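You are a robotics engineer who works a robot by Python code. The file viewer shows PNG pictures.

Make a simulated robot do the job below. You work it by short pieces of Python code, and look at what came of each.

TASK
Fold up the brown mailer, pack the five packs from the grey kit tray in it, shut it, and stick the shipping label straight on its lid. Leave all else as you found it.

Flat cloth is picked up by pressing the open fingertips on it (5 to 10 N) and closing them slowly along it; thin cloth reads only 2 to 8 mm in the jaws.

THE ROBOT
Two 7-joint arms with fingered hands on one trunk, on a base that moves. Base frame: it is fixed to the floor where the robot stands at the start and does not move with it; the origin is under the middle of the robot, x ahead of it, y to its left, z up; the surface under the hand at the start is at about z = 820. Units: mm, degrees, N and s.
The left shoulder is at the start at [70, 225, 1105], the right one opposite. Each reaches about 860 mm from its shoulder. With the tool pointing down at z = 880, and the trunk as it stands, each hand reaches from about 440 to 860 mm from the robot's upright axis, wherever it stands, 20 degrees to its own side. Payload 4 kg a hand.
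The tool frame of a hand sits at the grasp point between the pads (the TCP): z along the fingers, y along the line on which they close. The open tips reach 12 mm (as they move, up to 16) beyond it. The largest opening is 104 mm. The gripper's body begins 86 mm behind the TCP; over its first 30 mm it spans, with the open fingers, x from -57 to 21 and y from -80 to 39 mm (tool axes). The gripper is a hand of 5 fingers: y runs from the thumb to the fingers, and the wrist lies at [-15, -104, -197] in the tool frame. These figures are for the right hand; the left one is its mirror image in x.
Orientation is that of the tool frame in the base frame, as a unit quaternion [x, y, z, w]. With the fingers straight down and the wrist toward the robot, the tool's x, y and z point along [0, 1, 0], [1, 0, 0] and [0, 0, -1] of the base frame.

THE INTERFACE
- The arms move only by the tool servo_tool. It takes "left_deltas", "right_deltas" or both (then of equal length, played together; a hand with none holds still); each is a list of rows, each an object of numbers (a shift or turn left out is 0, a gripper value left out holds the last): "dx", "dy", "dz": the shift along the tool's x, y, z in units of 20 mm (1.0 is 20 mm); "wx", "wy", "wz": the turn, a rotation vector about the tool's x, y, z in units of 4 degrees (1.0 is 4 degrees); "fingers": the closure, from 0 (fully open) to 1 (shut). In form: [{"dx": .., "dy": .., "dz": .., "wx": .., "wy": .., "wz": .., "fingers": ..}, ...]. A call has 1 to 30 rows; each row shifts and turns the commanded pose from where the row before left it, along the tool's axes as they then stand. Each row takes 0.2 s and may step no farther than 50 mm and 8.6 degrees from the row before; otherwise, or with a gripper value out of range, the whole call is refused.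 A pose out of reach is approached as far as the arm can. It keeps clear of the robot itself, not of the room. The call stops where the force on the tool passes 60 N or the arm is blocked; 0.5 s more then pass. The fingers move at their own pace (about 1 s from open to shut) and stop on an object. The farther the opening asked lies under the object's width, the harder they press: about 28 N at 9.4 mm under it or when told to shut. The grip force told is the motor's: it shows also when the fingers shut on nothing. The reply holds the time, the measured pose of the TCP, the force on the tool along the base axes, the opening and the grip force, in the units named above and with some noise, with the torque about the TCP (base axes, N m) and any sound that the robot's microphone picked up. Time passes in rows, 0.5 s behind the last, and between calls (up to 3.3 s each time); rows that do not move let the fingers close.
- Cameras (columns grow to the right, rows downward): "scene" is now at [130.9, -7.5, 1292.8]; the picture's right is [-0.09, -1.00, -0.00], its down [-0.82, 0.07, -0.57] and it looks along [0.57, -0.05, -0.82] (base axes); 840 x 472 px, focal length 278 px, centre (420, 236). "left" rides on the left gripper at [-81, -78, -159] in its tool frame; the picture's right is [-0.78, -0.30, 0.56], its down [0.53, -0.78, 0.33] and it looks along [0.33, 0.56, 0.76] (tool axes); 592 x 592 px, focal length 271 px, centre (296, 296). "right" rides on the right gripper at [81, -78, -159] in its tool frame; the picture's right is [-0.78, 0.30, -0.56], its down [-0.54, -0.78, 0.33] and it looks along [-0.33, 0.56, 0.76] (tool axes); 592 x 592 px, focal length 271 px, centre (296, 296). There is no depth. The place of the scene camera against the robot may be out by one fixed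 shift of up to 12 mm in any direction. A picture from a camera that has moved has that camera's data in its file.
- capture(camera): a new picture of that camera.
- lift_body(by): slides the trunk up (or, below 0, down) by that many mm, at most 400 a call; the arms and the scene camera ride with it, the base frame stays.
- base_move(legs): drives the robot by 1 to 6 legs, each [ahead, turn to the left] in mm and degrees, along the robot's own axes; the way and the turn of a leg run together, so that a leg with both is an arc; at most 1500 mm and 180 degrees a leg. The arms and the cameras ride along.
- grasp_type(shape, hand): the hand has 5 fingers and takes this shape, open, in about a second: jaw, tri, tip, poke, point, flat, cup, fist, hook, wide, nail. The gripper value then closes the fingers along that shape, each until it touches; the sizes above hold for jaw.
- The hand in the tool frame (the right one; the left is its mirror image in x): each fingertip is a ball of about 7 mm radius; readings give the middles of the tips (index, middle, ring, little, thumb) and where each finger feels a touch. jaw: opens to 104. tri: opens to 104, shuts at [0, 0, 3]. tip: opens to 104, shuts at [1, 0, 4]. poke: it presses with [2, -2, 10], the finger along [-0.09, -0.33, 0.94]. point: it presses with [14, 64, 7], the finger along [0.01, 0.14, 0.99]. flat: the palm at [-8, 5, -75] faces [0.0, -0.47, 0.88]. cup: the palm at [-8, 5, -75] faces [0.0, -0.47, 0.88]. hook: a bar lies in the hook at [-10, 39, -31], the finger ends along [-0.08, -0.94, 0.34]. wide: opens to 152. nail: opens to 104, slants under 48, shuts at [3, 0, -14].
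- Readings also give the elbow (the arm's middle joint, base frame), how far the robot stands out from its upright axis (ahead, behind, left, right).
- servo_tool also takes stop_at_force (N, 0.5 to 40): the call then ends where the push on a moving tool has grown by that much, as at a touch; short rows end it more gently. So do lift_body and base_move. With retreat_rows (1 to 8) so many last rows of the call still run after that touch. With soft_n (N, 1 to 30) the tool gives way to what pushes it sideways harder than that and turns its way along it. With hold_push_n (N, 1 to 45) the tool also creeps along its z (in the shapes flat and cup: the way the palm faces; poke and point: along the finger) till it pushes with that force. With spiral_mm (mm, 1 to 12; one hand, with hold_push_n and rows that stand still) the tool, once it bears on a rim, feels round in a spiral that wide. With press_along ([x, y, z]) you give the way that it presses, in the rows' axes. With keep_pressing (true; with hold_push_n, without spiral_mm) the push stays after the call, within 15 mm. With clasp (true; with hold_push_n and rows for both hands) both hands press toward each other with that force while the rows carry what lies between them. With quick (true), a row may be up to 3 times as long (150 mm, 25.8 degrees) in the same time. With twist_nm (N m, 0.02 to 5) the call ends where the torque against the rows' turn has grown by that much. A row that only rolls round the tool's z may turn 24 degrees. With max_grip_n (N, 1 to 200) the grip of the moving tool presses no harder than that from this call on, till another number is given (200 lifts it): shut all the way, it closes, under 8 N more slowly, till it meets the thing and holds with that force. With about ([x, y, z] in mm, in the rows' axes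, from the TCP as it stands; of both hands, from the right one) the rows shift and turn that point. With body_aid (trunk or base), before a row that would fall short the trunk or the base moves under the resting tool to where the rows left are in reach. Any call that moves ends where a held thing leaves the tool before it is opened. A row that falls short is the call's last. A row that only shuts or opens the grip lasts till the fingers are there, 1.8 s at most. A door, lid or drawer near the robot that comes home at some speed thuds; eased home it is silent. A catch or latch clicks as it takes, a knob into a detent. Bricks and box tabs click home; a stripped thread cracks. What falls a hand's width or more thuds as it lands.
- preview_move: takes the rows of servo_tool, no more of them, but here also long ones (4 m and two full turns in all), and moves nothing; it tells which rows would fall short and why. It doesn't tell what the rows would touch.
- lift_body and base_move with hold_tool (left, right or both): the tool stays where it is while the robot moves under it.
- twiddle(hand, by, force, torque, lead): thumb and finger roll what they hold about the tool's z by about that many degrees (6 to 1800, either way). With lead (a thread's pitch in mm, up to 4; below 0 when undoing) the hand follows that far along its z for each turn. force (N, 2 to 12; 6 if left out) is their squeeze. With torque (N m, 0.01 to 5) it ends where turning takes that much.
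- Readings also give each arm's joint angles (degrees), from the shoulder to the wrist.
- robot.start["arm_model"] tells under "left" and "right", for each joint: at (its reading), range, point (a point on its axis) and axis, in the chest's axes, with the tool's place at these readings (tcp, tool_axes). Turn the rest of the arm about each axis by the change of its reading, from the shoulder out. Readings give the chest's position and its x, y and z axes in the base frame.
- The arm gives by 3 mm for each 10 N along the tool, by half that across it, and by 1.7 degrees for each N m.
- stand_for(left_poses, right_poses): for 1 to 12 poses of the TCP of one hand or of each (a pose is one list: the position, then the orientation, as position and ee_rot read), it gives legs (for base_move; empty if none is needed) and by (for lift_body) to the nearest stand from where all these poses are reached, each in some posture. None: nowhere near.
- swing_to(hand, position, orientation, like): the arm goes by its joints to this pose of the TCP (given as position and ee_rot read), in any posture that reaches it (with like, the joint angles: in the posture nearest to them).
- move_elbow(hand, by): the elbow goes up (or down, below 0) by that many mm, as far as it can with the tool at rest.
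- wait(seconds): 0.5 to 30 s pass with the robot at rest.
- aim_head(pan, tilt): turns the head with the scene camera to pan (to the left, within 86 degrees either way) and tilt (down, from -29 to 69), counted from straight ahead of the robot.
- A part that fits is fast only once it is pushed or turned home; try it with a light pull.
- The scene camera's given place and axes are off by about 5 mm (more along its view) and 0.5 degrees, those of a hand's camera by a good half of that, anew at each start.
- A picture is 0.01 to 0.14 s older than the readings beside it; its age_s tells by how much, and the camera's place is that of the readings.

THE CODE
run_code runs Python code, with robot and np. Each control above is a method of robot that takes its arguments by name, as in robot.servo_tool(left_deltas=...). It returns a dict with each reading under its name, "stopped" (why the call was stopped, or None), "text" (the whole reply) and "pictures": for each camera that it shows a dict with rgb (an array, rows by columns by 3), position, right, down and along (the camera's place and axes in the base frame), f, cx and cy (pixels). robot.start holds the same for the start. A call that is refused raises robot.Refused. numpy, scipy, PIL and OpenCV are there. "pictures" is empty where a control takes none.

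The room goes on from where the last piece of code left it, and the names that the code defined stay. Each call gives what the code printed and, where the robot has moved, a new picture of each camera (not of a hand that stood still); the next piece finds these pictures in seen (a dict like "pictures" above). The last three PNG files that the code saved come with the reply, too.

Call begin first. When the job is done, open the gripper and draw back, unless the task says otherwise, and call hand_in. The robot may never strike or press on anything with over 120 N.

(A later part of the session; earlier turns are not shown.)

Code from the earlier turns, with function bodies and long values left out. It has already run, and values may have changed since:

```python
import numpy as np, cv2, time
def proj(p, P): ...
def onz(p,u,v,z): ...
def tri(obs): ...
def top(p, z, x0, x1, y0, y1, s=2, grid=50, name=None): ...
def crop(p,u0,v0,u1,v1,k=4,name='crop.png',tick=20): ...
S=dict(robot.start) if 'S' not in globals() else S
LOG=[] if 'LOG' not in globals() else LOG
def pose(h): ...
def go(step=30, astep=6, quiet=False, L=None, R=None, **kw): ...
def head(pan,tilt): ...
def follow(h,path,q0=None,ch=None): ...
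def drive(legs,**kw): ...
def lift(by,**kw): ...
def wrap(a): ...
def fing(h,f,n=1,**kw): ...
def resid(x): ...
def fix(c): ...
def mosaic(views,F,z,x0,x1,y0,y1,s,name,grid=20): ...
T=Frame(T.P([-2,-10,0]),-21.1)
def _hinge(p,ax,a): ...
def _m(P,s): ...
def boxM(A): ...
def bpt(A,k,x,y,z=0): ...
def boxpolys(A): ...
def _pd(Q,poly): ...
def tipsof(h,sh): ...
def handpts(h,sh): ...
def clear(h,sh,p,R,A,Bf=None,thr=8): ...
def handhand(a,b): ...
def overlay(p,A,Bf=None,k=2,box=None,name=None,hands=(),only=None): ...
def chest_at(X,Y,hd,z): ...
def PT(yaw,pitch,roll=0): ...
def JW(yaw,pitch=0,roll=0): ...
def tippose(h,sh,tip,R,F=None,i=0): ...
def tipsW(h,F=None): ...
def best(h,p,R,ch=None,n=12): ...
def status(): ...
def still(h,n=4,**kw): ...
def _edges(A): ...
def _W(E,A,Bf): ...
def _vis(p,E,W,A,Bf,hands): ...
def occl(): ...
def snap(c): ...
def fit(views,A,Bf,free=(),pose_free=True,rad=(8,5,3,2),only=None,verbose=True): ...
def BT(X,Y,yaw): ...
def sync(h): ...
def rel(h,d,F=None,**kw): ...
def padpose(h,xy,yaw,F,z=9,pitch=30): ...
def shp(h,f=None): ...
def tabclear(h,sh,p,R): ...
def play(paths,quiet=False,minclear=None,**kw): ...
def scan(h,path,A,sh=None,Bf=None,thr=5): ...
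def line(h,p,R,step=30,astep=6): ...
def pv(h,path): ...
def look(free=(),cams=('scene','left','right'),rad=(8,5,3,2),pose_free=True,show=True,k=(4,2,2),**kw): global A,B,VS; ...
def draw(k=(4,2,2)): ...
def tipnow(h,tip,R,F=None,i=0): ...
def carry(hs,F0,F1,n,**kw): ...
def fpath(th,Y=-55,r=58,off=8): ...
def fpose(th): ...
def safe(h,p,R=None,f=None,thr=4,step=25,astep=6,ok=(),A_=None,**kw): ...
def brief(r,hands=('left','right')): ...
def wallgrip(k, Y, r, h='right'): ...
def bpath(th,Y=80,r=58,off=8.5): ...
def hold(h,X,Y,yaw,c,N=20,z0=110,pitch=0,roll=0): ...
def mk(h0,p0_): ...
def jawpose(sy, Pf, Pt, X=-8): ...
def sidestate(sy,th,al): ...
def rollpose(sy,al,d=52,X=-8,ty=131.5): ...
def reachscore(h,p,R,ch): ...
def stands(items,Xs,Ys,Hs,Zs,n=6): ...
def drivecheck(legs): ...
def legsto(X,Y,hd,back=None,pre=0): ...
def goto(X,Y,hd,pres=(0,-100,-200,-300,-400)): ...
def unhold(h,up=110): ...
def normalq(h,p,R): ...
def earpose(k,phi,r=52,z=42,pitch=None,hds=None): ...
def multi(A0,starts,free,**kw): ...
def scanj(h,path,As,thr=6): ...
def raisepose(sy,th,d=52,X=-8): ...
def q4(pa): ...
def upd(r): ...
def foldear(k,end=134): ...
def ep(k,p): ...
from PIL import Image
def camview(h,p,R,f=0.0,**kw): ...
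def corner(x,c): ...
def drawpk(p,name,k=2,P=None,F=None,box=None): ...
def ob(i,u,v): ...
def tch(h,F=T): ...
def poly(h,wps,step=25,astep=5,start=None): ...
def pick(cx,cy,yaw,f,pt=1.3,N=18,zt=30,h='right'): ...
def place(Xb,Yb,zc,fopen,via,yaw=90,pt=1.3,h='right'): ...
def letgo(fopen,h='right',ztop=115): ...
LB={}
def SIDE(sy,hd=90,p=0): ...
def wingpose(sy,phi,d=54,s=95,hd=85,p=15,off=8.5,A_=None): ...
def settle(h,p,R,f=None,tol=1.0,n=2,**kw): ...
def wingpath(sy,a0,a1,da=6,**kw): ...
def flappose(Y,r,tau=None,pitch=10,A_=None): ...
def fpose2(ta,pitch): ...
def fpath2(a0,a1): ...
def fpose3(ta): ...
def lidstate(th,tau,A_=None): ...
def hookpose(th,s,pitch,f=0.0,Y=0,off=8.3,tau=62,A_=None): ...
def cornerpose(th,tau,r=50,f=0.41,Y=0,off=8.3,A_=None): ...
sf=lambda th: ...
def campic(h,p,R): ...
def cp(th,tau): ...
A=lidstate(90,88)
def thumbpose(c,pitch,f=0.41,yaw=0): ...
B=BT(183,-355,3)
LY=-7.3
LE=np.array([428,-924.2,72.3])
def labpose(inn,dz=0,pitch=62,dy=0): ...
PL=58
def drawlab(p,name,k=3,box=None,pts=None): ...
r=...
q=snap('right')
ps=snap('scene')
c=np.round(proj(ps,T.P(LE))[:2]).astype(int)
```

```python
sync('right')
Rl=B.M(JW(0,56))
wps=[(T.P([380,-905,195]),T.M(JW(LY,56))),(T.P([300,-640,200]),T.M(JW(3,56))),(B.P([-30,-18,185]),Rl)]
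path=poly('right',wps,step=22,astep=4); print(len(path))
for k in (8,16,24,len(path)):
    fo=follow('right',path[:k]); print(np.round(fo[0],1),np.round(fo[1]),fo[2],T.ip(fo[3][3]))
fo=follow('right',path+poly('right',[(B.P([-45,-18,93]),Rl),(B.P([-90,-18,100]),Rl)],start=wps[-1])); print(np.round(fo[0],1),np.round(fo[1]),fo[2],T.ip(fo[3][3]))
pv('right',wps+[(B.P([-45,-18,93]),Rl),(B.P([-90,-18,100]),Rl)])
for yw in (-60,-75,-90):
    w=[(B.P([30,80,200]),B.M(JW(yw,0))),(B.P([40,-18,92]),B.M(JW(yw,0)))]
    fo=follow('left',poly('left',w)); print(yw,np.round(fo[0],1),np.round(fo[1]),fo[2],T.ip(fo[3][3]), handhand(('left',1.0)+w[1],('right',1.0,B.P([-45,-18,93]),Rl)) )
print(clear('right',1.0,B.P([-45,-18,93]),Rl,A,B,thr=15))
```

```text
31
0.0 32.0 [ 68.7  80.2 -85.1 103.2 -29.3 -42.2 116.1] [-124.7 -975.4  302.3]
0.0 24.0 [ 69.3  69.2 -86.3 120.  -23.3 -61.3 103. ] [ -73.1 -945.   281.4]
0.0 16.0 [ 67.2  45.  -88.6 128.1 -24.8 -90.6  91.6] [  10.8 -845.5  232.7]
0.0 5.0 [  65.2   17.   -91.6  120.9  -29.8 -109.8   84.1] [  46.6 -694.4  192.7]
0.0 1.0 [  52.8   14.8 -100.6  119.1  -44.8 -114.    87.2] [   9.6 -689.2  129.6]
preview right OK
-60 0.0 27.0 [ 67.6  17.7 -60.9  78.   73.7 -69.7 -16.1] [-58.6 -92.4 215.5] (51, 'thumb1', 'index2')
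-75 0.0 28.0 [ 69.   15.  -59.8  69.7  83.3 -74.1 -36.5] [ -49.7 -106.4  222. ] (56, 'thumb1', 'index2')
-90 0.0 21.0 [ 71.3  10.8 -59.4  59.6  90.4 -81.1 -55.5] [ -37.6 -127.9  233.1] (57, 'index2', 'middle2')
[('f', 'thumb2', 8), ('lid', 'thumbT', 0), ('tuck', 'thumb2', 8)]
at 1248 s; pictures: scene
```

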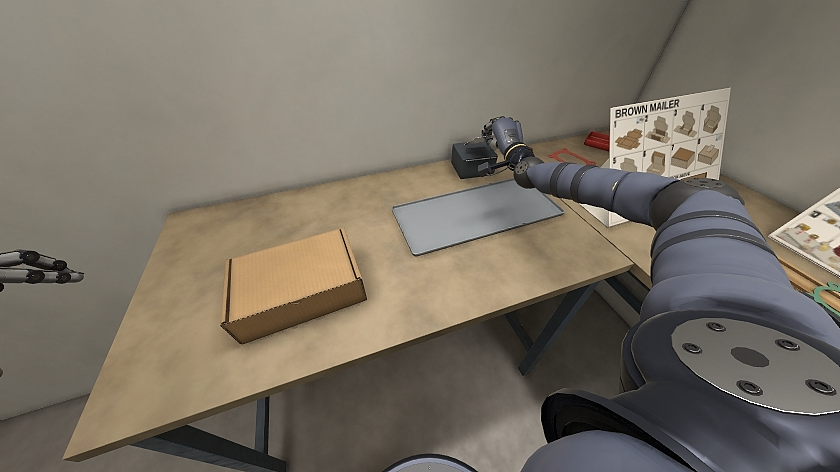

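```python
import inspect
status()
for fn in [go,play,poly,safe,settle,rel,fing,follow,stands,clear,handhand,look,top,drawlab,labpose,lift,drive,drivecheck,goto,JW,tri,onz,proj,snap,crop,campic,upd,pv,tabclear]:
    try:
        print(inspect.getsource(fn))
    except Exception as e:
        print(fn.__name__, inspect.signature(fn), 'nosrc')
print(A, LY, LB)
```

```text
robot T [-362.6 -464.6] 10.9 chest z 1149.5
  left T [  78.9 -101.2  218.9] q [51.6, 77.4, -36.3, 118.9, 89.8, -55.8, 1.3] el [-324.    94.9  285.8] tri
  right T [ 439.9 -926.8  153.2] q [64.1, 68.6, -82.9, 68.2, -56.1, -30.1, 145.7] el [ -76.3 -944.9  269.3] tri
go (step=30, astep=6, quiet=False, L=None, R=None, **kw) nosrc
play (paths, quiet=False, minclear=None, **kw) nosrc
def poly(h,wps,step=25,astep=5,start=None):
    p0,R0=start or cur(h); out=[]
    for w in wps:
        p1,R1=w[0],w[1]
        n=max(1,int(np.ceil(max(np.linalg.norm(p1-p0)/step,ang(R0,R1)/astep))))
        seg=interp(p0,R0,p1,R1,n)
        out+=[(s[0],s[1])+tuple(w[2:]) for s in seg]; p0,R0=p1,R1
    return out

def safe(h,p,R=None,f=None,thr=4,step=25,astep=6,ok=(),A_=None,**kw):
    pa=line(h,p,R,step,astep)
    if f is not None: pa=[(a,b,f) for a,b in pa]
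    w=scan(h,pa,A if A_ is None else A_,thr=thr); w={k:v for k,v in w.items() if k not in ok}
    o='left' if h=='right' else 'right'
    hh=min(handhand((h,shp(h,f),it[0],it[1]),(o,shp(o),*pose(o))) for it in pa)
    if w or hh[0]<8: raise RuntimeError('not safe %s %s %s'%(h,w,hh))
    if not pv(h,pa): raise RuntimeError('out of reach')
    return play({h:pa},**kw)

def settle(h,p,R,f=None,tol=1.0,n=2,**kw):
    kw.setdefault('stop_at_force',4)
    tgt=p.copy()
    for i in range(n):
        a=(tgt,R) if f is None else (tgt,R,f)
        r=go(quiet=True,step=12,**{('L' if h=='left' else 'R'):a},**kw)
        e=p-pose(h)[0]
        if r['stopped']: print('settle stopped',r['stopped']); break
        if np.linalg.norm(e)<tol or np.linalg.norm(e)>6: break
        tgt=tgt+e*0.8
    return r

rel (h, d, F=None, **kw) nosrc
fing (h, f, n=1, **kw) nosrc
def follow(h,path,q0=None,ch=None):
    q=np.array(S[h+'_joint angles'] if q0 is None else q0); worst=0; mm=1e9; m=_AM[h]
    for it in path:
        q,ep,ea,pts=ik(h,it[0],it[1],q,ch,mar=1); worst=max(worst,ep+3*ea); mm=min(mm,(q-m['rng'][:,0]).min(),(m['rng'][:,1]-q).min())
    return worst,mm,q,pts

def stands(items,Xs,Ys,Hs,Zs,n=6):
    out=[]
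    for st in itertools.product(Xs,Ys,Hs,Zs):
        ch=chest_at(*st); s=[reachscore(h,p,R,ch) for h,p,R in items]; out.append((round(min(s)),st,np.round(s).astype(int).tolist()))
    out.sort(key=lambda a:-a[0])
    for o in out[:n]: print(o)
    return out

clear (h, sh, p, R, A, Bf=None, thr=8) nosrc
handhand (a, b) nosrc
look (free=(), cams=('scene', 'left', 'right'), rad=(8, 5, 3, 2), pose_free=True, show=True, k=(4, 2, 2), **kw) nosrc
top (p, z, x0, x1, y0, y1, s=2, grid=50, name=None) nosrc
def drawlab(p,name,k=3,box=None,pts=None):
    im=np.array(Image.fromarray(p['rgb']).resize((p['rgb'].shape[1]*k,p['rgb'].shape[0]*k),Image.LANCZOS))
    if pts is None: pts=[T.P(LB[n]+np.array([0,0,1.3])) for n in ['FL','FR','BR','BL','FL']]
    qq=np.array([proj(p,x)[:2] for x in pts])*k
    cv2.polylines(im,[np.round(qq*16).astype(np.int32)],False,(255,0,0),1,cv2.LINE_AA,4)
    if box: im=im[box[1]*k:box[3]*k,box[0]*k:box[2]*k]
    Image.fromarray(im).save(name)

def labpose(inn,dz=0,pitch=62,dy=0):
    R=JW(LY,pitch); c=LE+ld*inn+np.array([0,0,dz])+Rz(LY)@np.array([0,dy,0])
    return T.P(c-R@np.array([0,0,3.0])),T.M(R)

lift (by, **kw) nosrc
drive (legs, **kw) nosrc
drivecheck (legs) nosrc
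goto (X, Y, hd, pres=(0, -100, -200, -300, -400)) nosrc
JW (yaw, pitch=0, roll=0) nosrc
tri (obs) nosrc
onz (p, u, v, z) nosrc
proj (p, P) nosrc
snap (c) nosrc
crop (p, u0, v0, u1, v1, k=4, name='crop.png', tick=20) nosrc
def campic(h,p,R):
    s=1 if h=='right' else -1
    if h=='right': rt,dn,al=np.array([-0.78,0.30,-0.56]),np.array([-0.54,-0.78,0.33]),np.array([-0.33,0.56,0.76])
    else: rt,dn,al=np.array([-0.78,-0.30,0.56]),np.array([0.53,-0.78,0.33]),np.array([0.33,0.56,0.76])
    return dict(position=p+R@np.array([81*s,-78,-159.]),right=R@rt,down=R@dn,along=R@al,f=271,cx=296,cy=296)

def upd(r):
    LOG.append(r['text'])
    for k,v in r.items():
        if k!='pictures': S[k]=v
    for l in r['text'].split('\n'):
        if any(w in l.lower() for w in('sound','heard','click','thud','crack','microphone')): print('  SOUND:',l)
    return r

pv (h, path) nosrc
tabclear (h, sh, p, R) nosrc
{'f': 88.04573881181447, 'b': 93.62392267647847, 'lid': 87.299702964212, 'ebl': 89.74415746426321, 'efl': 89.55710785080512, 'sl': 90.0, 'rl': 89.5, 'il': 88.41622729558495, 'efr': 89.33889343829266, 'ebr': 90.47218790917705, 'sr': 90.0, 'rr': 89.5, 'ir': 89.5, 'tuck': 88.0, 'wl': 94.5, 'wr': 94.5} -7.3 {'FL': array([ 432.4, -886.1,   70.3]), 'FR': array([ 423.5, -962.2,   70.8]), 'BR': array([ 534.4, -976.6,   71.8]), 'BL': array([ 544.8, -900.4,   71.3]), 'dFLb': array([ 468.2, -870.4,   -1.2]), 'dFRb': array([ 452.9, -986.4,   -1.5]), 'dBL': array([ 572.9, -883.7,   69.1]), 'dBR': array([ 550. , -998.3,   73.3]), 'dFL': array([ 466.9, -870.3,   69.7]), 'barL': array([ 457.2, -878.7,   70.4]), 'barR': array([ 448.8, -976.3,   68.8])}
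at 1248 s; pictures: none, as the robot has not moved
```

```python
for c in ['scene','right','left']:
    p=snap(c); Image.fromarray(p['rgb']).resize((p['rgb'].shape[1]*3//2,p['rgb'].shape[0]*3//2),Image.LANCZOS).save(c+'_now.png')
print(LOG[-1][:2500])
```

```text
taken
at 1251 s; pictures: scene_now.png, right_now.png, left_now.png
```

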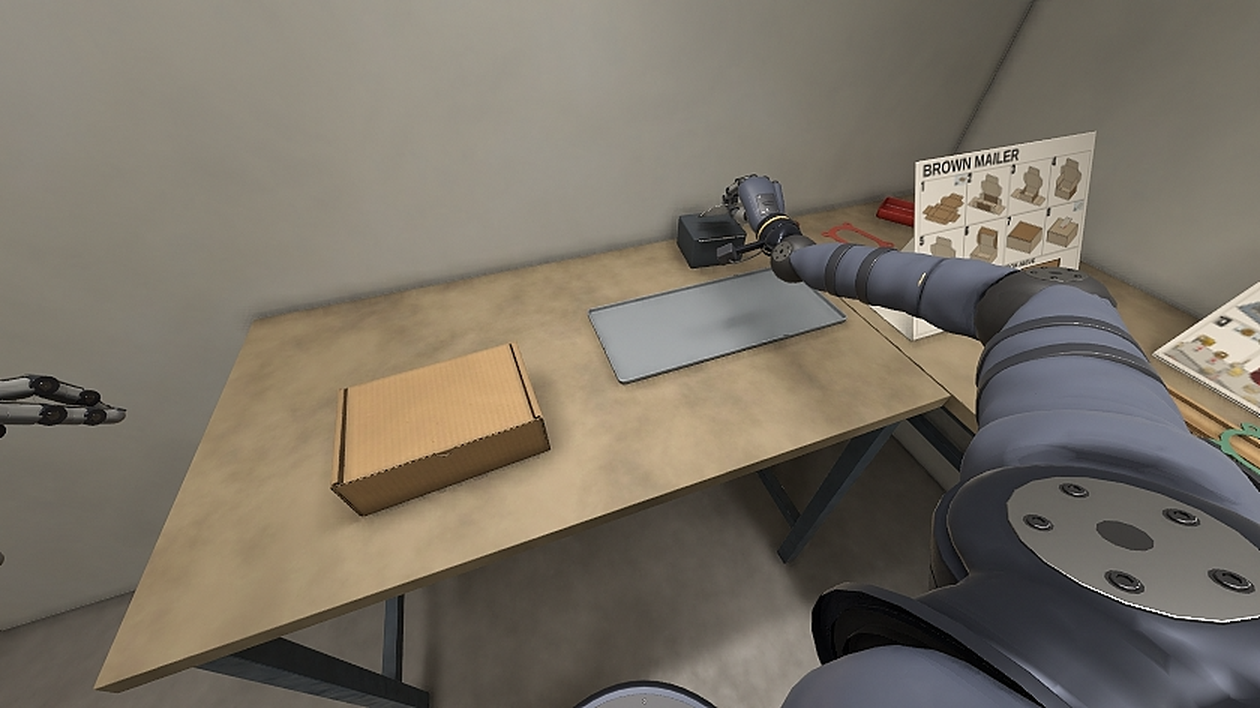

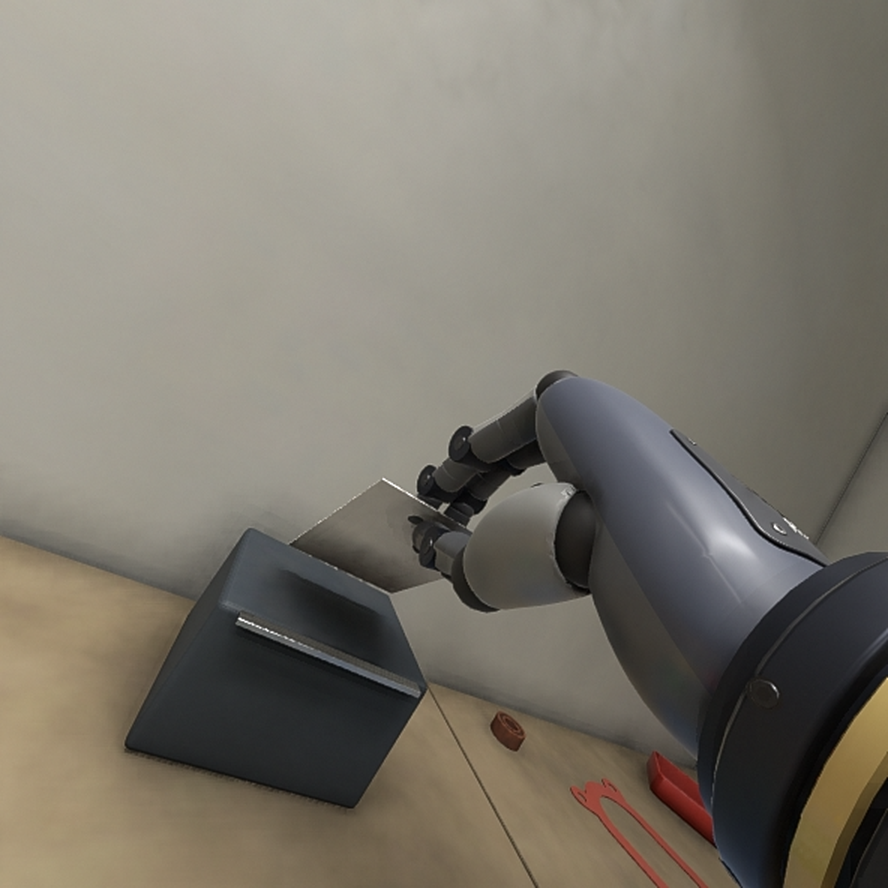

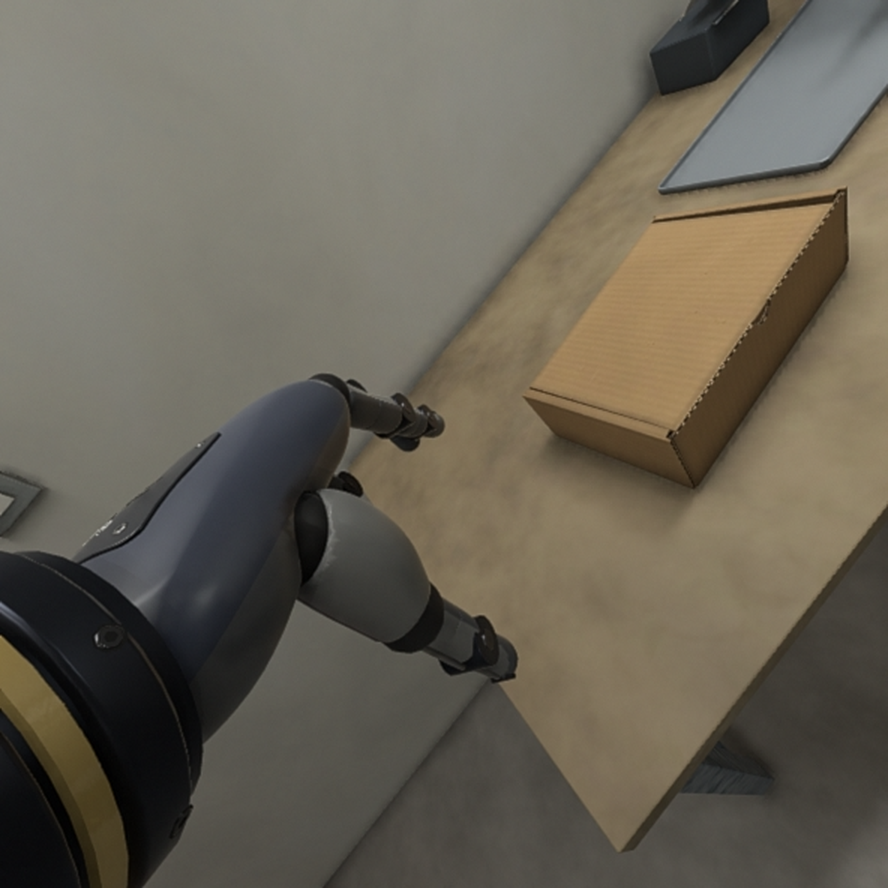

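```python
wps=[(T.P([380,-905,195]),T.M(JW(LY,56))),(T.P([300,-680,205]),T.M(JW(3,56)))]
pa=poly('right',wps,step=15,astep=3)
print(len(pa), pv('right',pa))
r=play({'right':pa})
print(r['text'][:1500])
status()
```

```text
preview right OK
22 True
t=1258.1
  r T=[ 297.1 -679.9  207.1] F=[-0.   0.1  0.1] op=0.6 gf=10.0
  right_touch: [[8.6, -0.5, 2.9], [-8.0, -1.3, 2.3], -, -, [-0.2, -1.0, 1.9]]
t: 1258.1
left_position: [425.7, 411.6, 1040.3]
left_ee_rot: [0.923, 0.361, 0.047, 0.122]
left_wrist_force: [0.4, 0.7, -0.8]
left_ft_torque: [0.01, 0.01, 0.01]
left_opening: 96.9
left_finger_force: 0.1
left_shape: tri
left_fingertips: [[-8.5, 57.1, 3.5], [8.6, 58.9, 3.6], [24.0, -6.8, -56.2], [35.5, -9.3, -62.9], [0.0, -58.7, 2.1]]
left_joint angles: [51.8, 77.3, -36.3, 118.9, 89.9, -56.0, 1.3]
left_elbow: [122.6, 743.8, 1109.2]
right_position: [421.0, -206.9, 1028.4]
right_ee_rot: [0.716, 0.517, 0.274, 0.38]
right_wrist_force: [0.0, 0.1, 0.1]
right_ft_torque: [-0.05, 0.01, -0.01]
right_opening: 0.6
right_finger_force: 10.0
right_shape: tri
right_fingertips: [[8.1, 4.0, 3.1], [-8.7, 5.7, 3.1], [-25.3, -3.9, -65.9], [-37.6, -4.6, -71.4], [0.0, -6.2, 2.3]]
right_touch: [[8.6, -0.5, 2.9], [-8.0, -1.3, 2.3], -, -, [-0.2, -1.0, 1.9]]
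right_joint angles: [68.8, 73.7, -84.8, 121.8, -22.6, -58.0, 103.2]
right_elbow: [-43.8, -323.8, 1111.5]
right joints allow a turn about the tool's z of: [110.0, -50.0]
trunk travel left (down, up): [-644.0, 296.0]
robot x, y, heading: [-116.9, 231.4, -10.2]
stands out: [627.0, 270.0, 618.0, 605.0]
chest position: [-118.2, 231.4, 1148.0]
chest axes: [[0.9834, -0.1815, 0.0], [0.1815, 0.9834, -0.0001], [0.0, 0.0001, 1.0]]
head pan, tilt: [-29.9, 45.1]
stops so far: 1, the hardest at 62 N
robot T [-362.6 -464.6] 10.9 chest z 1148.0
  left T [  78.8 -101.2  219. ] q [51.8, 77.3, -36.3, 118.9, 89.9, -56.0, 1.3] el [-323.6   99.7  287.9] tri
  right T [ 297.1 -679.9  207.1] q [68.8, 73.7, -84.8, 121.8, -22.6, -58.0, 103.2] el [ -94.5 -956.3  290.2] tri
at 1258 s; pictures: scene, right
```

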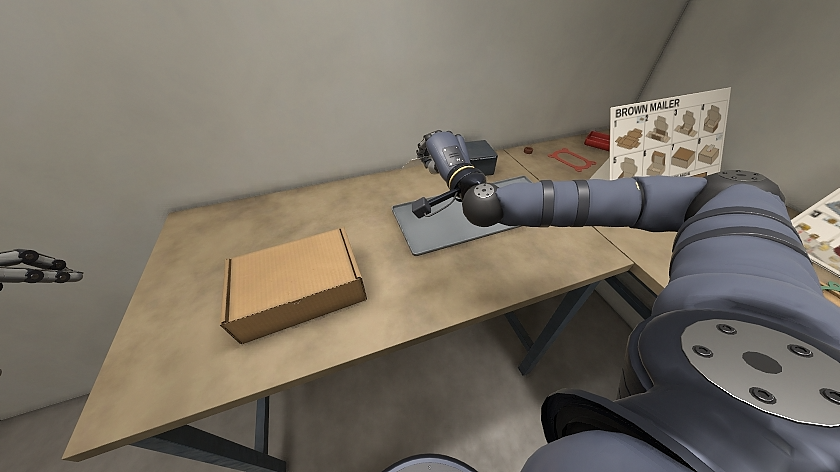

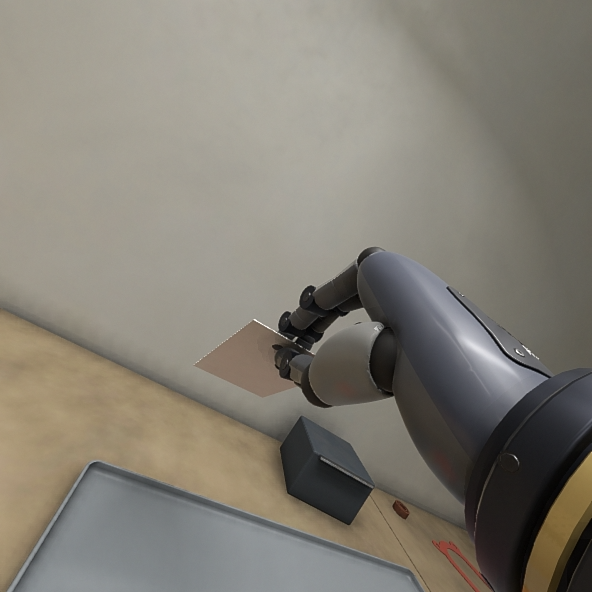

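```python
items=[('right',B.P([-30,-18,185]),B.M(JW(0,56))),('right',B.P([-43,-18,93]),B.M(JW(0,58))),('right',B.P([-120,-18,115]),B.M(JW(0,58))),
       ('left',B.P([40,-18,88]),B.M(JW(-70,0))),('left',B.P([40,30,150]),B.M(JW(-70,0)))]
o=stands(items,[-362.6,-400,-440,-480],[-464.6,-420,-380],[10.9],[1150,1200,1250,1300],n=14)
print([x for x in o if x[1][0]==-362.6 and x[1][1]==-464.6])
for z in [1150,1200,1250,1300]:
  for X in [-362.6,-420]:
    ch=chest_at(X,-464.6+(X+362.6)*np.tan(np.radians(10.9)),10.9,z)
    pa=poly('right',[(it[1],it[2]) for it in items[:3]])
    w=follow('right',pa,ch=ch); print(z,X,round(w[0],1),round(w[1],1),np.round(w[2]))
```

```text
(1, (-440, -464.6, 10.9, 1150), [46, 39, 1, 8, 10])
(1, (-440, -464.6, 10.9, 1200), [46, 39, 1, 5, 10])
(0, (-440, -464.6, 10.9, 1250), [46, 39, 1, 0, 8])
(-1, (-440, -420, 10.9, 1150), [39, 37, -1, 6, 10])
(-1, (-440, -420, 10.9, 1200), [44, 37, -1, 4, 9])
(-1, (-440, -380, 10.9, 1150), [32, 37, -1, 3, 8])
(-1, (-440, -380, 10.9, 1200), [39, 37, -1, -1, 8])
(-2, (-440, -420, 10.9, 1250), [44, 37, -1, -2, 7])
(-4, (-440, -380, 10.9, 1250), [44, 37, -1, -4, 6])
(-5, (-440, -464.6, 10.9, 1300), [46, 39, 1, -5, 4])
(-6, (-440, -420, 10.9, 1300), [44, 37, -1, -6, 4])
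(-8, (-440, -380, 10.9, 1300), [44, 37, -1, -8, 3])
(-9, (-480, -464.6, 10.9, 1150), [57, 59, 21, -9, -7])
(-10, (-480, -464.6, 10.9, 1200), [60, 59, 21, -10, -7])
[(-37, (-362.6, -464.6, 10.9, 1150), [8, 1, -37, 38, 41]), (-37, (-362.6, -464.6, 10.9, 1200), [8, 1, -37, 36, 41]), (-37, (-362.6, -464.6, 10.9, 1250), [8, 1, -37, 31, 38]), (-37, (-362.6, -464.6, 10.9, 1300), [8, 1, -37, 25, 34])]
1150 -362.6 0.1 1.0 [  45.   14.  -98.  122.  -56. -114.   78.]
1150 -420 0.1 2.8 [  57.   15. -100.  116.  -42. -112.   89.]
1200 -362.6 0.4 1.0 [  45.   14. -103.  116.  -55. -114.   88.]
1200 -420 0.2 7.1 [  50.   15. -101.  110.  -47. -108.   93.]
1250 -362.6 0.0 4.3 [  40.   14. -105.  108.  -58. -111.   94.]
1250 -420 0.0 11.1 [  44.   15. -101.  102.  -52. -104.   98.]
1300 -362.6 0.1 8.4 [  35.   14. -104.   99.  -61. -107.  101.]
1300 -420 0.0 14.9 [  39.   13. -101.   93.  -55. -100.  104.]
at 1258 s; pictures: none, as the robot has not moved
```

```python
r=lift(100)
print(drivecheck([[-45,0]]))
r=drive([[-45,0]])
head(0,42)
status(); print(S['right_opening'],r.get('right_touch'))
```

```text
lift None [-118.4, 231.7, 1246.4]
({}, array([-406.7, -473.1]), 10.900000000000002)
drive None [-163.8, 240.7, -10.5]
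robot T [-409.5 -472.9] 10.6 chest z 1246.6
  left T [  34.3 -109.1  320. ] q [52.1, 77.3, -36.4, 118.8, 90.0, -56.2, 1.2] el [-364.4   88.1  388.4] tri
  right T [ 254.7 -690.   306.5] q [69.9, 73.6, -85.9, 121.7, -22.5, -58.0, 103.4] el [-137.3 -963.9  389.7] tri
0.5 [[9.2, -0.5, 2.6], [-9.1, -0.4, 2.4], None, None, [0.1, -0.4, 2.6]]
at 1265 s; pictures: scene, right, left
```

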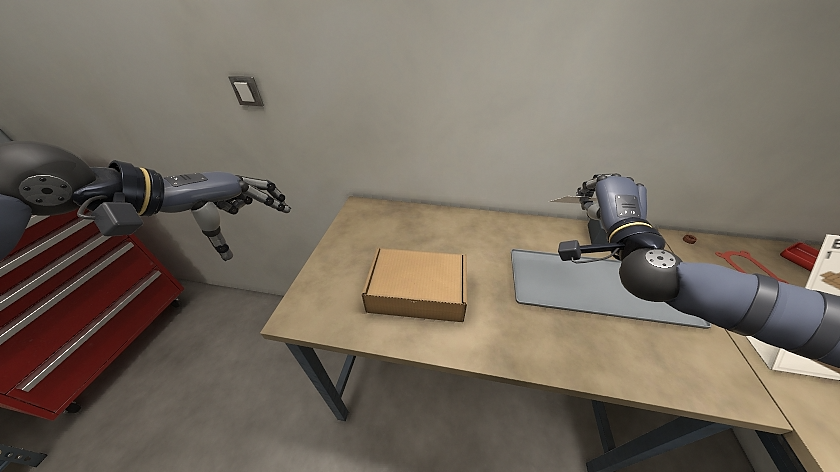

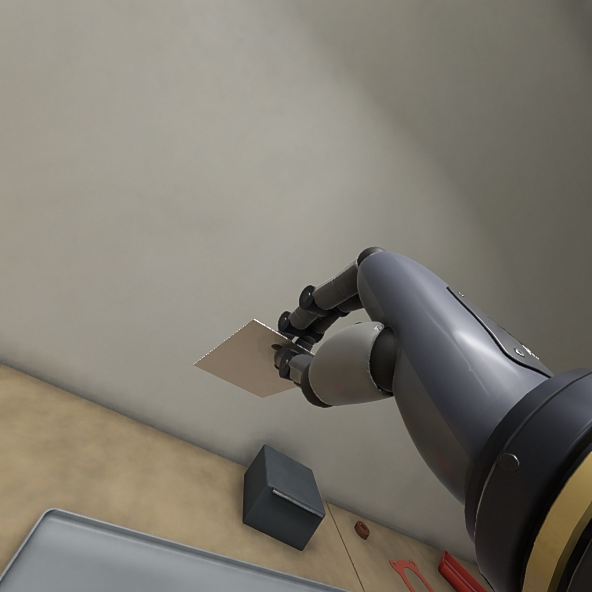

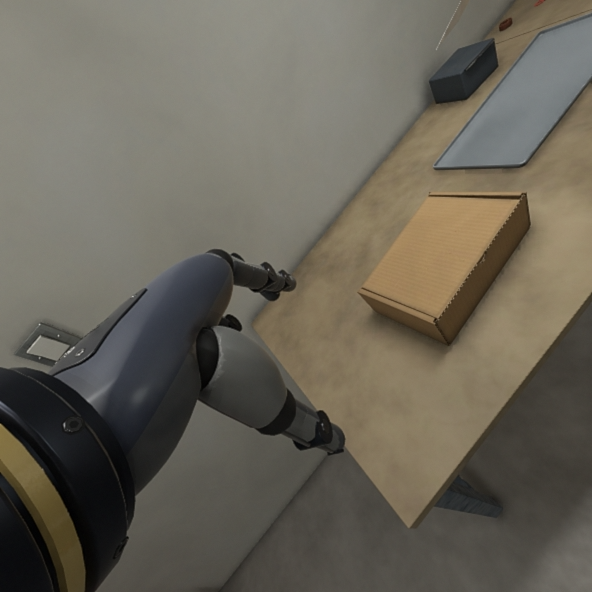

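```python
print(B.P([0,0,0]), T.ip(B.P([0,0,0])))
sync('left'); sync('right')
look(free=[],cams=('scene','left'),rad=(6,4,3,2))
print(T.ip(B.P([0,0,0])))
```

```text
[435.1 136.5 821.3] [ 186.6 -354.4    0. ]
fit T [ 185.6 -352.6] yaw 3.7 {} n 483 inl 0.92
[ 185.6 -352.6    0. ]
at 1268 s; pictures: scene, a.png, b.png
```

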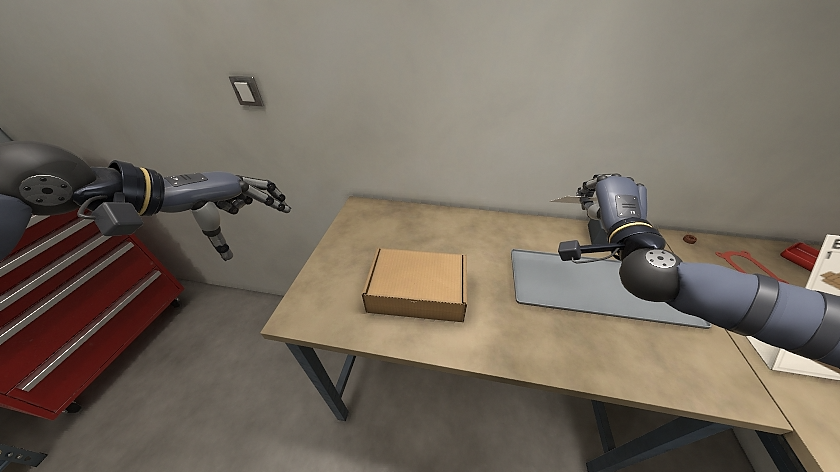

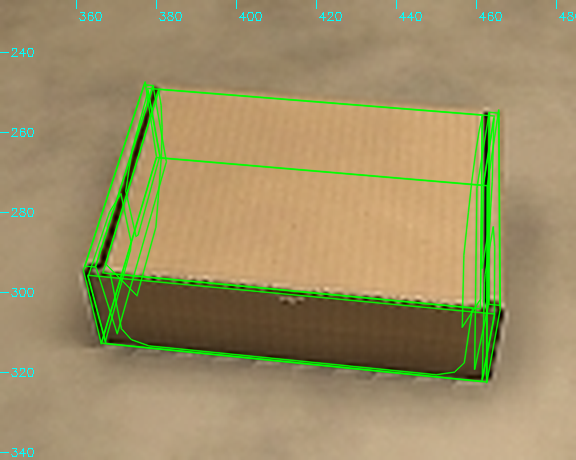

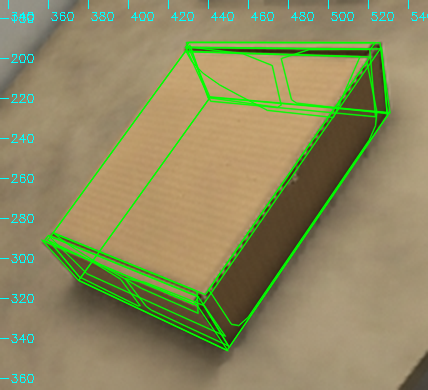

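```python
wps=[(B.P([-10,-170,225]),B.M(JW(0,56))),(B.P([-30,-18,185]),B.M(JW(0,56)))]
pa=poly('right',wps,step=15,astep=3)
print(len(pa), pv('right',pa), scan('right',pa,A,thr=10))
print(min(handhand(('right',1.0,it[0],it[1]),('left',0.0,*pose('left'))) for it in pa))
r=play({'right':pa})
status()
```

```text
preview right OK
25 True {}
(197, 'cam', 'thumbT')
t=1275.3
  r T=[ 157.9 -370.6  186.1] F=[-0.3  0.2  0.2] op=0.3 gf=10.6
  right_touch: [[10.2, -0.8, 3.0], [-7.9, -0.4, 3.6], -, -, [0.1, -0.8, 3.6]]
robot T [-409.5 -472.9] 10.6 chest z 1245.1
  left T [  34.2 -107.4  319.2] q [52.2, 77.2, -36.3, 118.8, 90.0, -56.2, 1.3] el [-364.4   88.1  388.4] tri
  right T [ 157.9 -370.6  186.1] q [56.2, 16.8, -93.7, 104.4, -37.2, -97.2, 93.9] el [ -21.7 -706.8  242.4] tri
at 1275 s; pictures: scene, right
```

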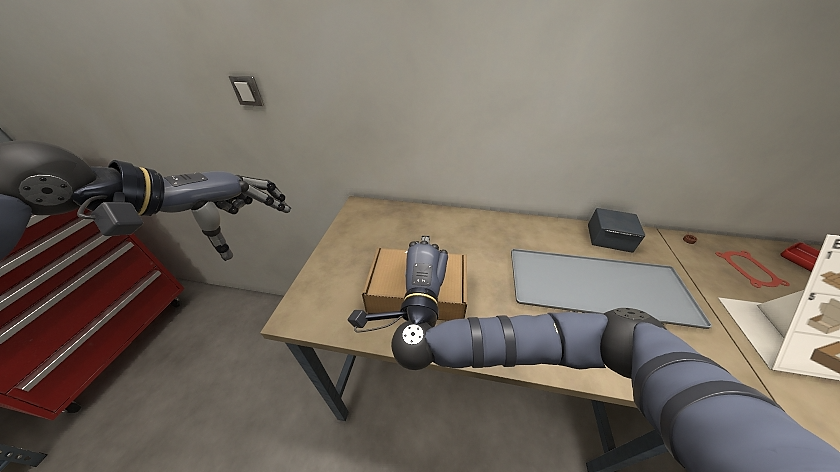

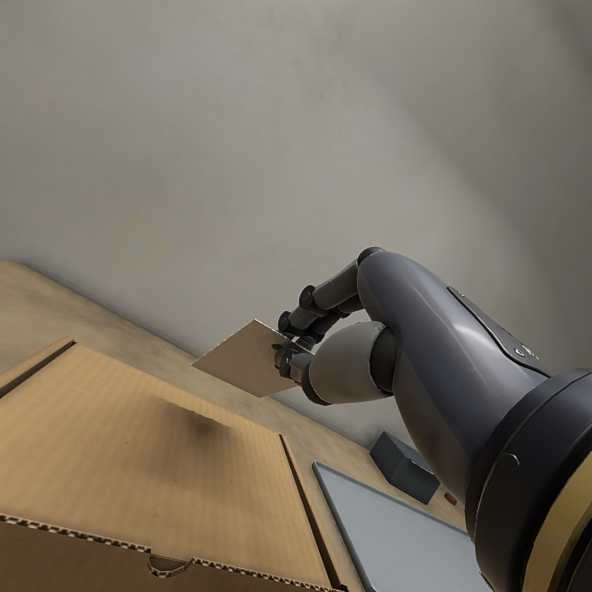

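```python
pL=B.P([45,95,150]); RL=B.M(JW(-70,0))
pa=poly('left',[(B.P([0,170,220]),B.M(JW(-55,5)),1.0),(pL,RL,1.0)],step=20,astep=4)
print(len(pa),pv('left',pa),scan('left',pa,A,thr=10))
print(min(handhand(('left',1.0,it[0],it[1]),('right',1.0,*pose('right'))) for it in pa))
cp=campic('left',pL,RL); print(B.ip(cp['position']),proj(cp,B.P([20,-18,130])),proj(cp,B.P([55,-18,80])))
w=follow('left',pa); print(w[0],w[1],np.round(w[2]),[np.round(B.ip(x)) for x in w[3]])
w=follow('right',[pose('right')]); print([np.round(B.ip(x)) for x in w[3]])
```

```text
preview left OK
16 True {}
(85, 'index1', 'indexT')
[-57.8 140.6 309. ] [333.  219.5] [324.9 256.3]
0.04063346835501877 27.887145302481343 [ 68.  20. -56.  54.  87. -74. -53.] [array([-550.,   82.,  424.]), array([-558.,  151.,  424.]), array([-477.,  195.,  389.]), array([-274.,  283.,  317.]), array([-174.,  266.,  320.]), array([ 23., 198., 347.]), array([ 35., 167., 303.])]
[array([-513., -226.,  424.]), array([-504., -295.,  424.]), array([-422., -314.,  371.]), array([-230., -339.,  244.]), array([-225., -240.,  226.]), array([-251.,  -31.,  210.]), array([-196.,  -31.,  213.])]
at 1277 s; pictures: scene
```

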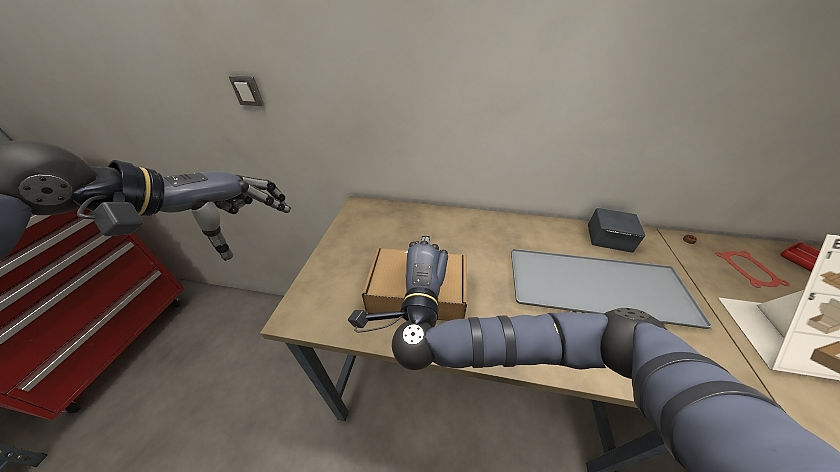

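```python
r=play({'left':pa})
pl=snap('left'); pr=snap('right')
crop(pl,250,120,450,320,4,'a.png'); crop(pr,160,280,360,440,5,'b.png')
status()
```

```text
t=1283.1
  l T=[ 225.4 -256.5  148.8] F=[0.  1.1 0.4] op=48.7 gf=0.0
  right_touch: [[9.3, -0.8, 2.3], [-9.2, 0.6, 2.1], -, -, [0.7, -1.0, 1.9]]
robot T [-409.5 -472.9] 10.6 chest z 1245.2
  left T [ 225.4 -256.5  148.8] q [67.9, 18.8, -54.9, 52.8, 85.9, -74.7, -53.8] el [-100.   -94.6  316.1] tri
  right T [ 157.3 -371.2  185.5] q [56.2, 16.9, -93.7, 104.5, -37.2, -97.1, 94.0] el [ -21.7 -706.8  242.4] tri
at 1283 s; pictures: scene, left, a.png, b.png
```

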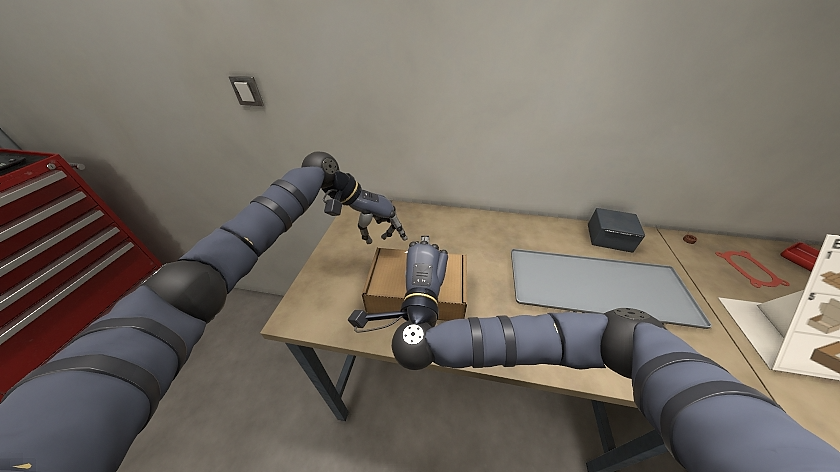

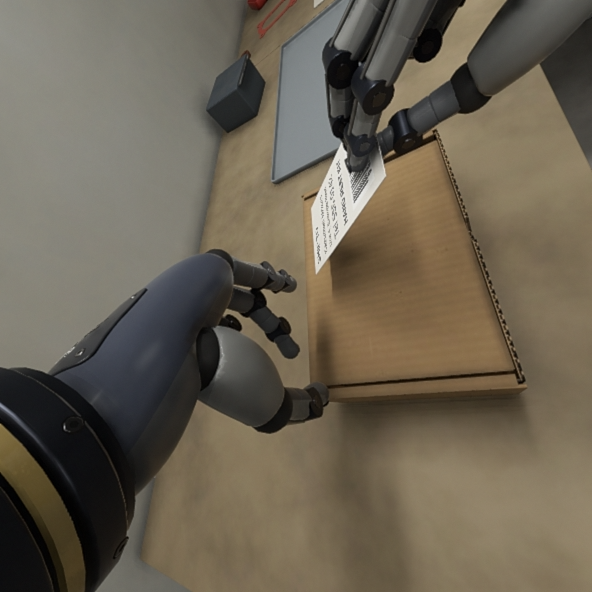

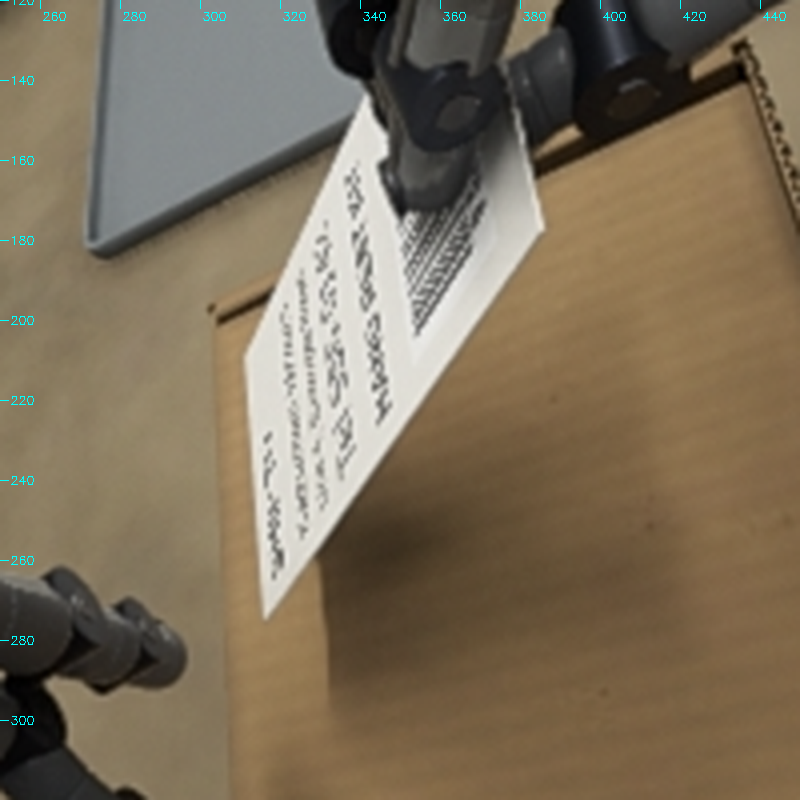

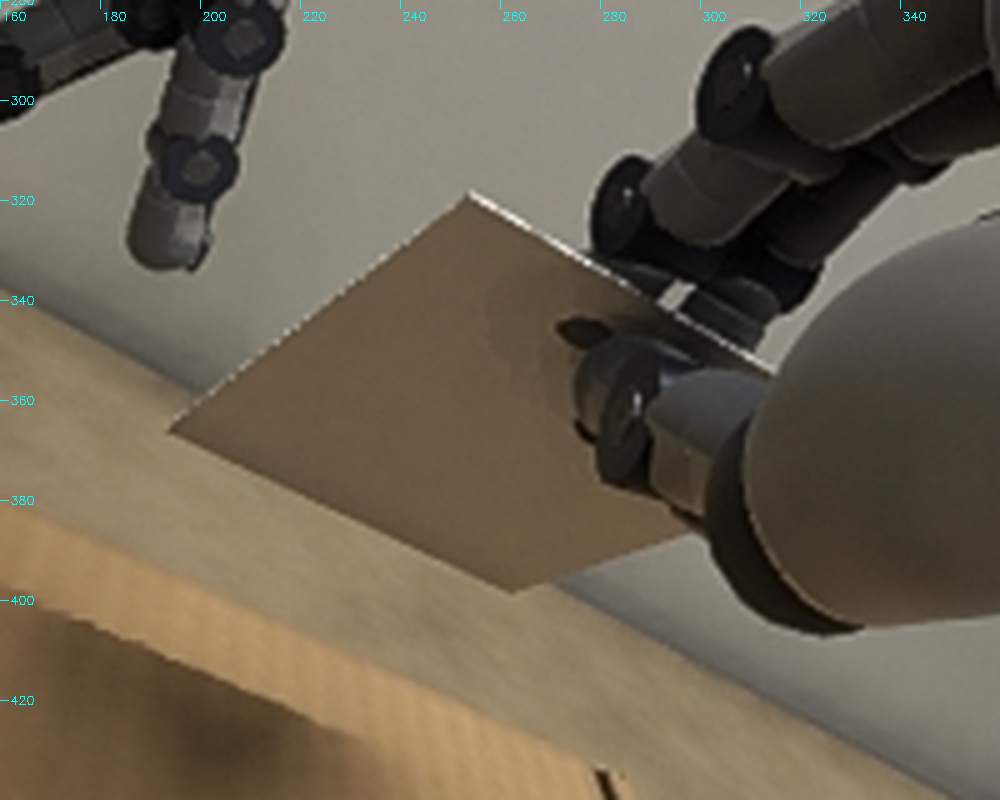

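```python
cor={'FL':((316,274.5),(193.5,366)),'FR':((311,209),(262.5,398.5)),'NL':((386,177.5),(254,318.5))}
C={}
for k,(a,b) in cor.items():
    x=tri([(pl,*a),(pr,*b)]); print(k,x)
    C[k]=B.ip(x[0] if isinstance(x,tuple) else x)
print({k:np.round(v,1) for k,v in C.items()})
print(np.linalg.norm(C['FL']-C['FR']),np.linalg.norm(C['FL']-C['NL']))
r=upd(robot.wait(seconds=0.5)); print(r['text'][:900])
```

```text
FL (array([481.8, 148.7, 941.3]), [array([0.3, 0.8]), array([ 0.8, -0.1])])
FR (array([460.7,  78. , 942.2]), [array([0.2, 0.7]), array([ 0.7, -0.2])])
NL (array([ 402.4,  174.9, 1014.4]), [array([0.3, 1.3]), array([ 1.1, -0.2])])
{'FL': array([ 41.8,  23.6, 120. ]), 'FR': array([ 42.8, -50.1, 120.9]), 'NL': array([-41.8,  25. , 193.1])}
73.74344920163809 111.02036711553617
t: 1285.6
left_position: [506.4, 212.0, 971.1]
left_ee_rot: [1.0, 0.023, -0.001, 0.0]
left_wrist_force: [0.0, 0.1, 0.4]
left_mean force: [-0.22, -0.18, 0.19]
left_ft_torque: [-0.02, -0.01, -0.03]
left_opening: 0.2
left_finger_force: 0.0
left_shape: tri
left_fingertips: [[-8.3, 16.3, 4.1], [8.6, 3.4, 4.1], [24.9, -7.2, -54.5], [36.6, -8.7, -62.3], [-0.5, -6.0, 4.6]]
left_joint angles: [68.0, 18.9, -54.8, 53.0, 85.9, -74.7, -53.6]
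left_elbow: [261.3, 482.1, 1137.4]
right_position: [401.9, 131.6, 1006.7]
right_ee_rot: [0.712, 0.524, 0.277, 0.377]
right_wrist_force: [0.6, 0.7, 0.5]
right_mean force: [-0.06, -0.09, 0.01]
right_ft_torque: [-0.04, -0.01, -0.02]
right_opening: 0.4
right_finger_force: 10.1
right_shape: tri
right_fingertips: [[9.0, 3.9, 4.3], [-9.1, 4.4, 2.9], [-25.3, -3.9, -65.9], [-37.6, -4.6, -71.4], [0.0, -6.2, 2.3]]
right_touch: [[9.2, -1.2, 3.0], [-8.2, 0.6, 1.7], -, -, [0.7
at 1286 s; pictures: scene, left
```

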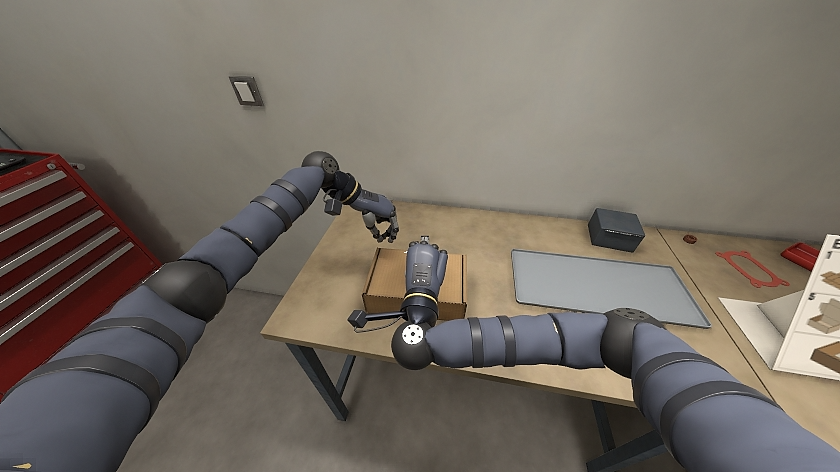

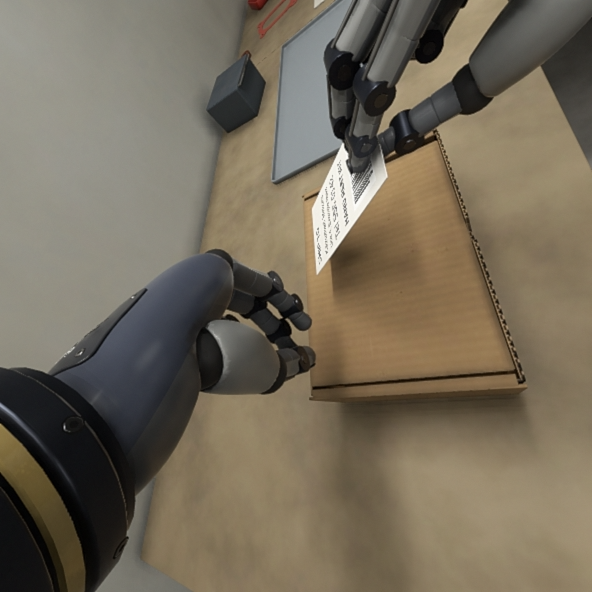

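```python
r=fing('left',1.0,2,max_grip_n=15)
print(S['left_fingertips'],S['left_finger_force'])
pR=B.P([-16,-21,152]); RR=B.M(JW(0,56))
print(clear('right',1.0,pR,RR,A,B,15), handhand(('right',1.0,pR,RR),('left',1.0,*pose('left'))))
r=go(R=(pR,RR),step=6,stop_at_force=3)
r=upd(robot.wait(seconds=0.5))
pl=snap('left'); pr=snap('right')
crop(pl,260,120,460,320,4,'a.png'); crop(pr,160,280,360,440,5,'b.png')
print(B.ip(pose('right')[0]))
```

```text
t=1286.5
  l T=[ 225.9 -258.3  149.8] F=[-0.2 -0.4 -0.3] op=0.1 gf=15.0
  right_touch: [[8.6, -0.1, 2.8], [-9.1, 0.6, 1.8], -, -, [0.1, -1.1, 3.3]]
[[-8.0, 4.4, 3.2], [8.1, 3.3, 3.8], [25.5, -6.9, -57.0], [35.8, -8.3, -63.2], [-0.5, -2.3, 2.5]] 15.0
[] (80, 'index2', 'index1')
t=1288.5
  r T=[ 169.7 -371.9  150.2] F=[-0.1 -0.3  0.3] op=0.4 gf=9.6
  right_touch: [[9.1, -0.7, 2.6], [-8.6, 0.2, 1.8], -, -, [0.4, -1.1, 2.6]]
[-17.  -18.4 150.4]
at 1289 s; pictures: scene, right, a.png, b.png
```

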